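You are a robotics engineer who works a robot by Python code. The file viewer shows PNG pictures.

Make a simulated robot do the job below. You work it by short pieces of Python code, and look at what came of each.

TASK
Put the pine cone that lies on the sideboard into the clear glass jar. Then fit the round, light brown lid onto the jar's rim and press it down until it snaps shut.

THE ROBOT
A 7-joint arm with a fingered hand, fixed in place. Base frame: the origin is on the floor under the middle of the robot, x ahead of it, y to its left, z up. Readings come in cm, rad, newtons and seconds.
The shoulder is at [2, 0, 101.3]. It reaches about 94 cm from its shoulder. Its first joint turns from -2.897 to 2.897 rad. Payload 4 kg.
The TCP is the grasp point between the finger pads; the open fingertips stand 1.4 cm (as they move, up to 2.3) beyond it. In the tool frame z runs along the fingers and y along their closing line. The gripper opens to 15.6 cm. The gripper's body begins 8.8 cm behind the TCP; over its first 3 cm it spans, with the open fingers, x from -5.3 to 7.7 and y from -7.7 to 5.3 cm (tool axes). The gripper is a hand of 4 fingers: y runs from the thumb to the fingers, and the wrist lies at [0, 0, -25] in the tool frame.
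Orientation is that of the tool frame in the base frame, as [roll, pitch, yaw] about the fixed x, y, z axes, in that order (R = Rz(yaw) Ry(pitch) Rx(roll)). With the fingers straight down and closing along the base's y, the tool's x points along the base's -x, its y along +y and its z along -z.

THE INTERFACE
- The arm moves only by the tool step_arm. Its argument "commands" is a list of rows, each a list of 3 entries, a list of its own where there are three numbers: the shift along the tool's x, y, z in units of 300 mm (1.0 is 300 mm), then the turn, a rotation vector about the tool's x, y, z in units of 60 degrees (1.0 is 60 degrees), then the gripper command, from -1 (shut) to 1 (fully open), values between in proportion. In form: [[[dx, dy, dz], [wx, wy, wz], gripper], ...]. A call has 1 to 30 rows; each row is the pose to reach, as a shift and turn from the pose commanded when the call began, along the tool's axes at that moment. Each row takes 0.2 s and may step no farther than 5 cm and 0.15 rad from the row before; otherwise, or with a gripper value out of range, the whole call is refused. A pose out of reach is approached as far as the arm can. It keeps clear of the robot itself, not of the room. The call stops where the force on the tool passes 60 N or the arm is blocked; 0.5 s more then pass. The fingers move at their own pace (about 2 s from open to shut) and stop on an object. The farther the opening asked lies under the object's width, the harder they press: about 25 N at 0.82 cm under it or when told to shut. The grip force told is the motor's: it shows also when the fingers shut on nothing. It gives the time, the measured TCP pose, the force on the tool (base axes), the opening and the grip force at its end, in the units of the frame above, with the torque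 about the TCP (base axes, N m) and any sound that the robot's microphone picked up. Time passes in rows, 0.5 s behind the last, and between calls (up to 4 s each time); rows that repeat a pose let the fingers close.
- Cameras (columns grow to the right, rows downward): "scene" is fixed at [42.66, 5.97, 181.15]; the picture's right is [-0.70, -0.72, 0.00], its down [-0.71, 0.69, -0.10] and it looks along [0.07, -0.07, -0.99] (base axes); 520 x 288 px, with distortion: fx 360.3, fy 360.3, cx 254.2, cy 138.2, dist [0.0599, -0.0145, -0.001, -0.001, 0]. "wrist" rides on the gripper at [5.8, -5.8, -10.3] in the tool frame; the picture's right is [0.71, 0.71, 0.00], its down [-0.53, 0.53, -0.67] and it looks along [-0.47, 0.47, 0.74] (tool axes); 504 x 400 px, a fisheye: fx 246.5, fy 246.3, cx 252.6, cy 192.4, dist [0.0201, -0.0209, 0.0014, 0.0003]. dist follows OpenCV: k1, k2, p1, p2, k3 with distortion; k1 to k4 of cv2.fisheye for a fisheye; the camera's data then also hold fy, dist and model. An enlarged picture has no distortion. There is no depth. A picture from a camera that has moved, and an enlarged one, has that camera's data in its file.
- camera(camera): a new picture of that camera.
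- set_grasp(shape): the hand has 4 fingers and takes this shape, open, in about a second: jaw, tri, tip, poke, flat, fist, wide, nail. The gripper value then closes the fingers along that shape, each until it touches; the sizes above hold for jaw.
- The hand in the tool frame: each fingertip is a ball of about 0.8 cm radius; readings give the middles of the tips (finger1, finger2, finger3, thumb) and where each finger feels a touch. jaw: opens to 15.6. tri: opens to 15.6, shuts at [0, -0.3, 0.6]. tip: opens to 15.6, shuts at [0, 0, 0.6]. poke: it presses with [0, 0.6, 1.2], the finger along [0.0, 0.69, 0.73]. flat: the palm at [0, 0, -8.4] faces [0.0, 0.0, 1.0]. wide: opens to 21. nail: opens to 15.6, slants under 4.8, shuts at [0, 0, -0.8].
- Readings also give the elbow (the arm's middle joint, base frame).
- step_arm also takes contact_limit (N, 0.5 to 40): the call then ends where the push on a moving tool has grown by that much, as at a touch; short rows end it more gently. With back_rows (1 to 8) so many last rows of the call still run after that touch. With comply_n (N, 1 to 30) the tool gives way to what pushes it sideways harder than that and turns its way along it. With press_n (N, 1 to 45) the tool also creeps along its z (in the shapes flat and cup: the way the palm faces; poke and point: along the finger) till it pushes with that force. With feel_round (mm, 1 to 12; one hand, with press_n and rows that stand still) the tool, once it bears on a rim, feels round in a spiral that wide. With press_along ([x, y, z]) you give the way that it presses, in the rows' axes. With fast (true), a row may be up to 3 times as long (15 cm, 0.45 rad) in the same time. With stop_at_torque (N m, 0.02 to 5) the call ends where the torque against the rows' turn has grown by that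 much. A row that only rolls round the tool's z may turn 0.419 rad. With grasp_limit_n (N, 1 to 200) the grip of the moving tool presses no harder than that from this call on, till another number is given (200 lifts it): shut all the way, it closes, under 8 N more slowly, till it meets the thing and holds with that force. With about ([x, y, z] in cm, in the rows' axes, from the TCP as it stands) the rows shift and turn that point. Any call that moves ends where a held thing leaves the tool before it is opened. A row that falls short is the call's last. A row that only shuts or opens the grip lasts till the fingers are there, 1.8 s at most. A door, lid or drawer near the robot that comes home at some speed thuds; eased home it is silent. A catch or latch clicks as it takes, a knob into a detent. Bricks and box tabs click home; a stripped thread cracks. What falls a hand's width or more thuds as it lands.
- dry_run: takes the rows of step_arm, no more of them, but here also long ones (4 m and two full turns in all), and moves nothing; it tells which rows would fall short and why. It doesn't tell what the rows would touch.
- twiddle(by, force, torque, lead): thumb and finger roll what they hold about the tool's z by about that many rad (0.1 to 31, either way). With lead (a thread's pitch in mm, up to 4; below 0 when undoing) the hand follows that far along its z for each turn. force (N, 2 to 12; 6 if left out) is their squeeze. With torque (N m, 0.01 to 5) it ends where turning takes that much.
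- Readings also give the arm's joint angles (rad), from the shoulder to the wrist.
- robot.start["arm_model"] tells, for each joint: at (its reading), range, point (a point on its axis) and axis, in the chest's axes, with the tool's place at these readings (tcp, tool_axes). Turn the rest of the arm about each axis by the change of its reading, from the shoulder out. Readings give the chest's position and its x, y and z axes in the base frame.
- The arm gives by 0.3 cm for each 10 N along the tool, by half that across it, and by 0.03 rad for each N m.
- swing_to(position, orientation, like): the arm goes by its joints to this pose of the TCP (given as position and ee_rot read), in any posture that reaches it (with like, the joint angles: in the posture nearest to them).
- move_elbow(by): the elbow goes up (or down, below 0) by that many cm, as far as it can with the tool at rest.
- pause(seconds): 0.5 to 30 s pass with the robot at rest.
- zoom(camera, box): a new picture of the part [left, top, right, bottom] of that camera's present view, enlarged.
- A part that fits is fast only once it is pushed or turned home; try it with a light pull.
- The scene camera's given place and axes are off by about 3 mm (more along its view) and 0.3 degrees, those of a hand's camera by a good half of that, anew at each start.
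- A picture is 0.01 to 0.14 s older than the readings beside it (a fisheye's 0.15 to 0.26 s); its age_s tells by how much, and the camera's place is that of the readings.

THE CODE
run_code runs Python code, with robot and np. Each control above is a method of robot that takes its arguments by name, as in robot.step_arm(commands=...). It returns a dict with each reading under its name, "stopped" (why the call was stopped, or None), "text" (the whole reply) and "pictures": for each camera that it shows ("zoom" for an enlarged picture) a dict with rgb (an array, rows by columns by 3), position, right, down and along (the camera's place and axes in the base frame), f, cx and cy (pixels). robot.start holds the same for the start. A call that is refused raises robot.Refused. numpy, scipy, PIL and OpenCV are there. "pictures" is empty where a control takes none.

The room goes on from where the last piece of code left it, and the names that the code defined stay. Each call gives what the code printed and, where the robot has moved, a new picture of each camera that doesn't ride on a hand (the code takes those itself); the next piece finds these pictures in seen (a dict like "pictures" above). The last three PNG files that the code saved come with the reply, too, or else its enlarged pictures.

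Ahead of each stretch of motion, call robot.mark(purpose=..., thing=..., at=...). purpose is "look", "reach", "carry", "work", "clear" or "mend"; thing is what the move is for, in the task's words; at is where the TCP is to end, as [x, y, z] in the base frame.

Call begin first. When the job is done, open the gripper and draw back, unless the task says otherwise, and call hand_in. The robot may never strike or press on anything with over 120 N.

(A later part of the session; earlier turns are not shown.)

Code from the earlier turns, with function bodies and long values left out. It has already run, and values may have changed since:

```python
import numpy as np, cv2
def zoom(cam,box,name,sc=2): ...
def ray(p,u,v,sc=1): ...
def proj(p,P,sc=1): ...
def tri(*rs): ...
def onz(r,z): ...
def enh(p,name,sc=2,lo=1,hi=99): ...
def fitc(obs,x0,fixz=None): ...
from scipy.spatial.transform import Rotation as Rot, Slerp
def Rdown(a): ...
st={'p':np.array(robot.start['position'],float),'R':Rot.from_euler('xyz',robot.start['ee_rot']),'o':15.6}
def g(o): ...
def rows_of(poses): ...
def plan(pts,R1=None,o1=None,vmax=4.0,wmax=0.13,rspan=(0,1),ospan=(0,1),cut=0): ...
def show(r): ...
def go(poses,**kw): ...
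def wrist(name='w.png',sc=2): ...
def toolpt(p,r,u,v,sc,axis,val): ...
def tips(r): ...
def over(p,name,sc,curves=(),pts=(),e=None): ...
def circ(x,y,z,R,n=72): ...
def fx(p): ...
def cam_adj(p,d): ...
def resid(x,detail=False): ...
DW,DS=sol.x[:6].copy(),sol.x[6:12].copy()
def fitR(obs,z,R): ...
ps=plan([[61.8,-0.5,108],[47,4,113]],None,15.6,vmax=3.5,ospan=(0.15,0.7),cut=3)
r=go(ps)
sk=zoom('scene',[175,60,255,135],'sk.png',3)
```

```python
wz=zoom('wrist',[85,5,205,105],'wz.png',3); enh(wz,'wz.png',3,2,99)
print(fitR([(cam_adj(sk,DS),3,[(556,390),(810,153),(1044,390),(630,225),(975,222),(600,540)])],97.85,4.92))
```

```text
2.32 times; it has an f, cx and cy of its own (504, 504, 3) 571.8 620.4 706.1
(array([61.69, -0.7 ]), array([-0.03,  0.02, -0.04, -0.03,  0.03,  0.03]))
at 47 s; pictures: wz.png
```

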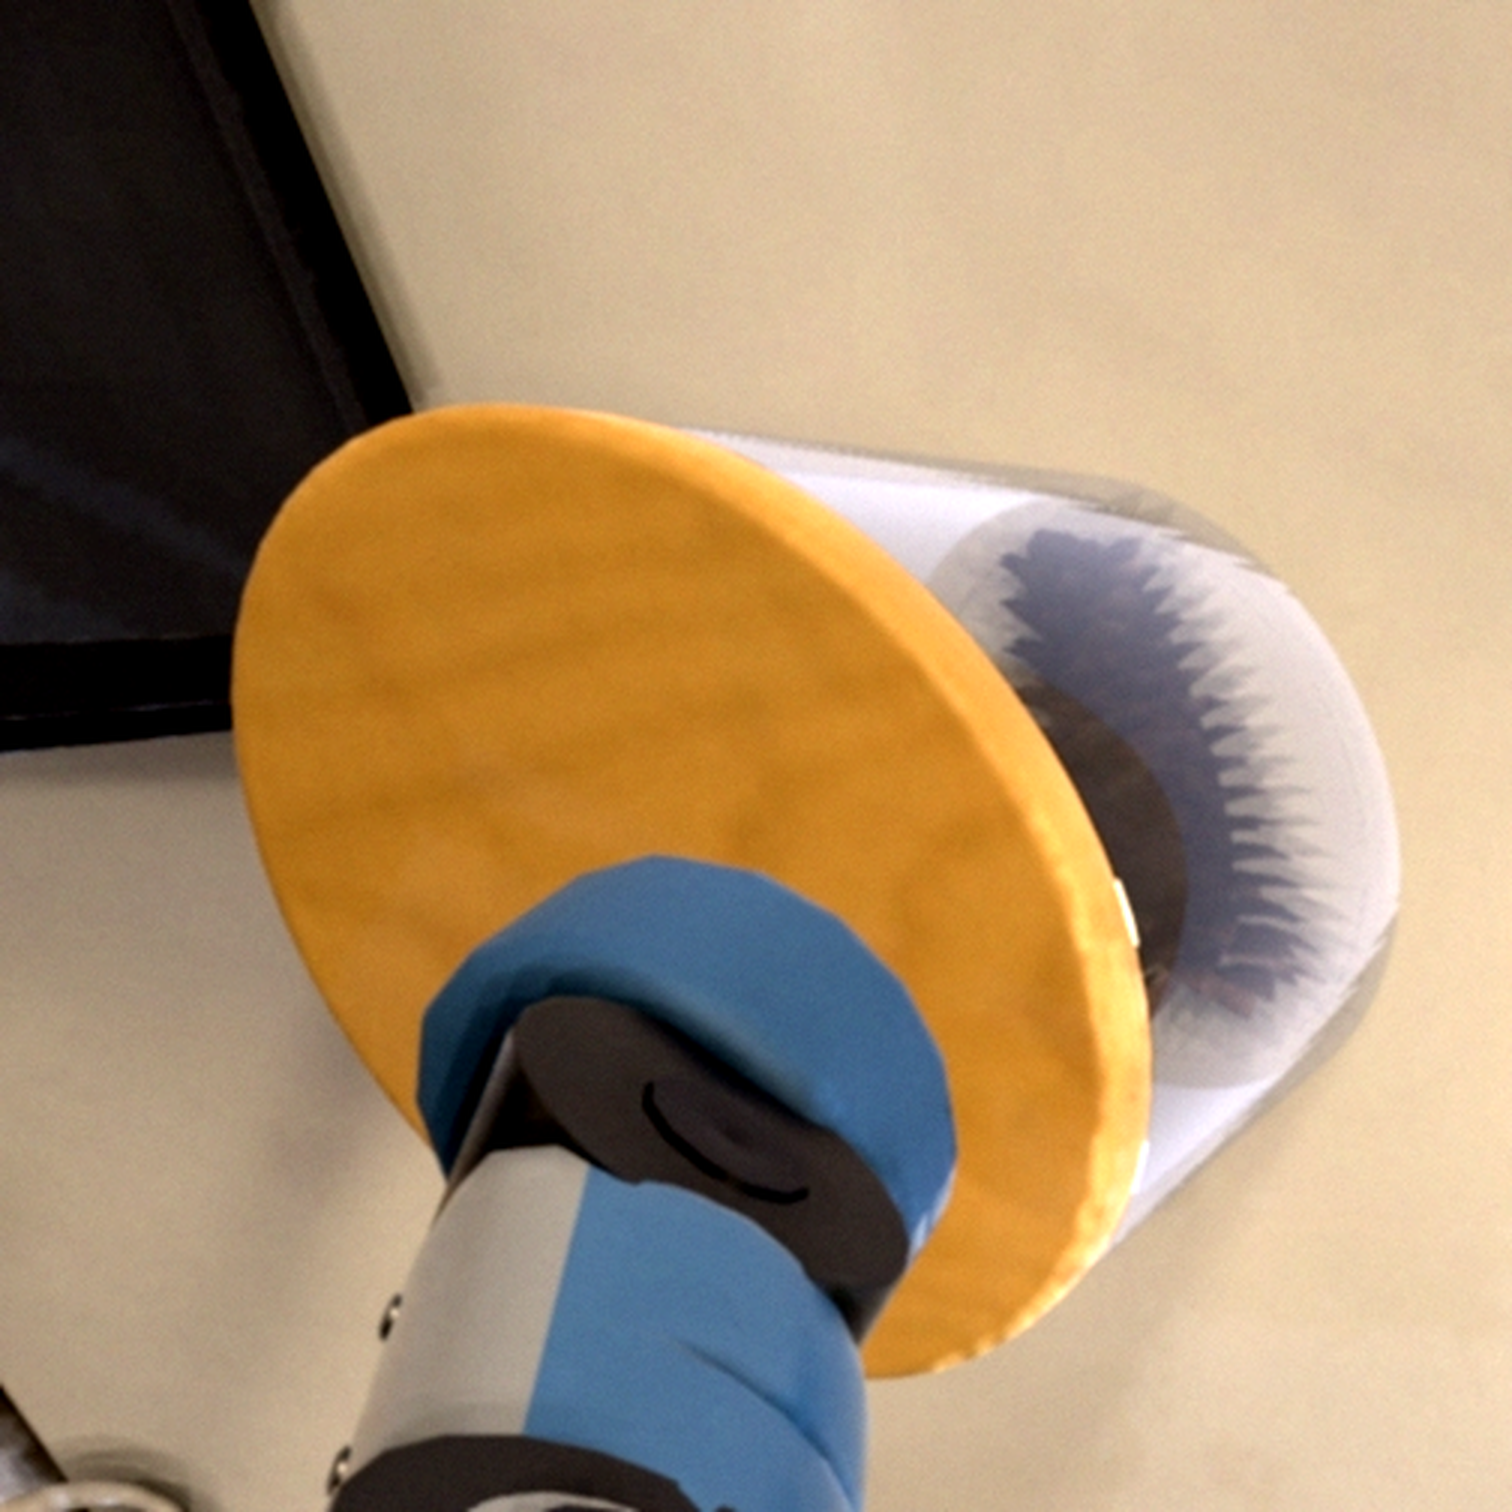

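Request:
hand_in()

```text
Handed in.
```

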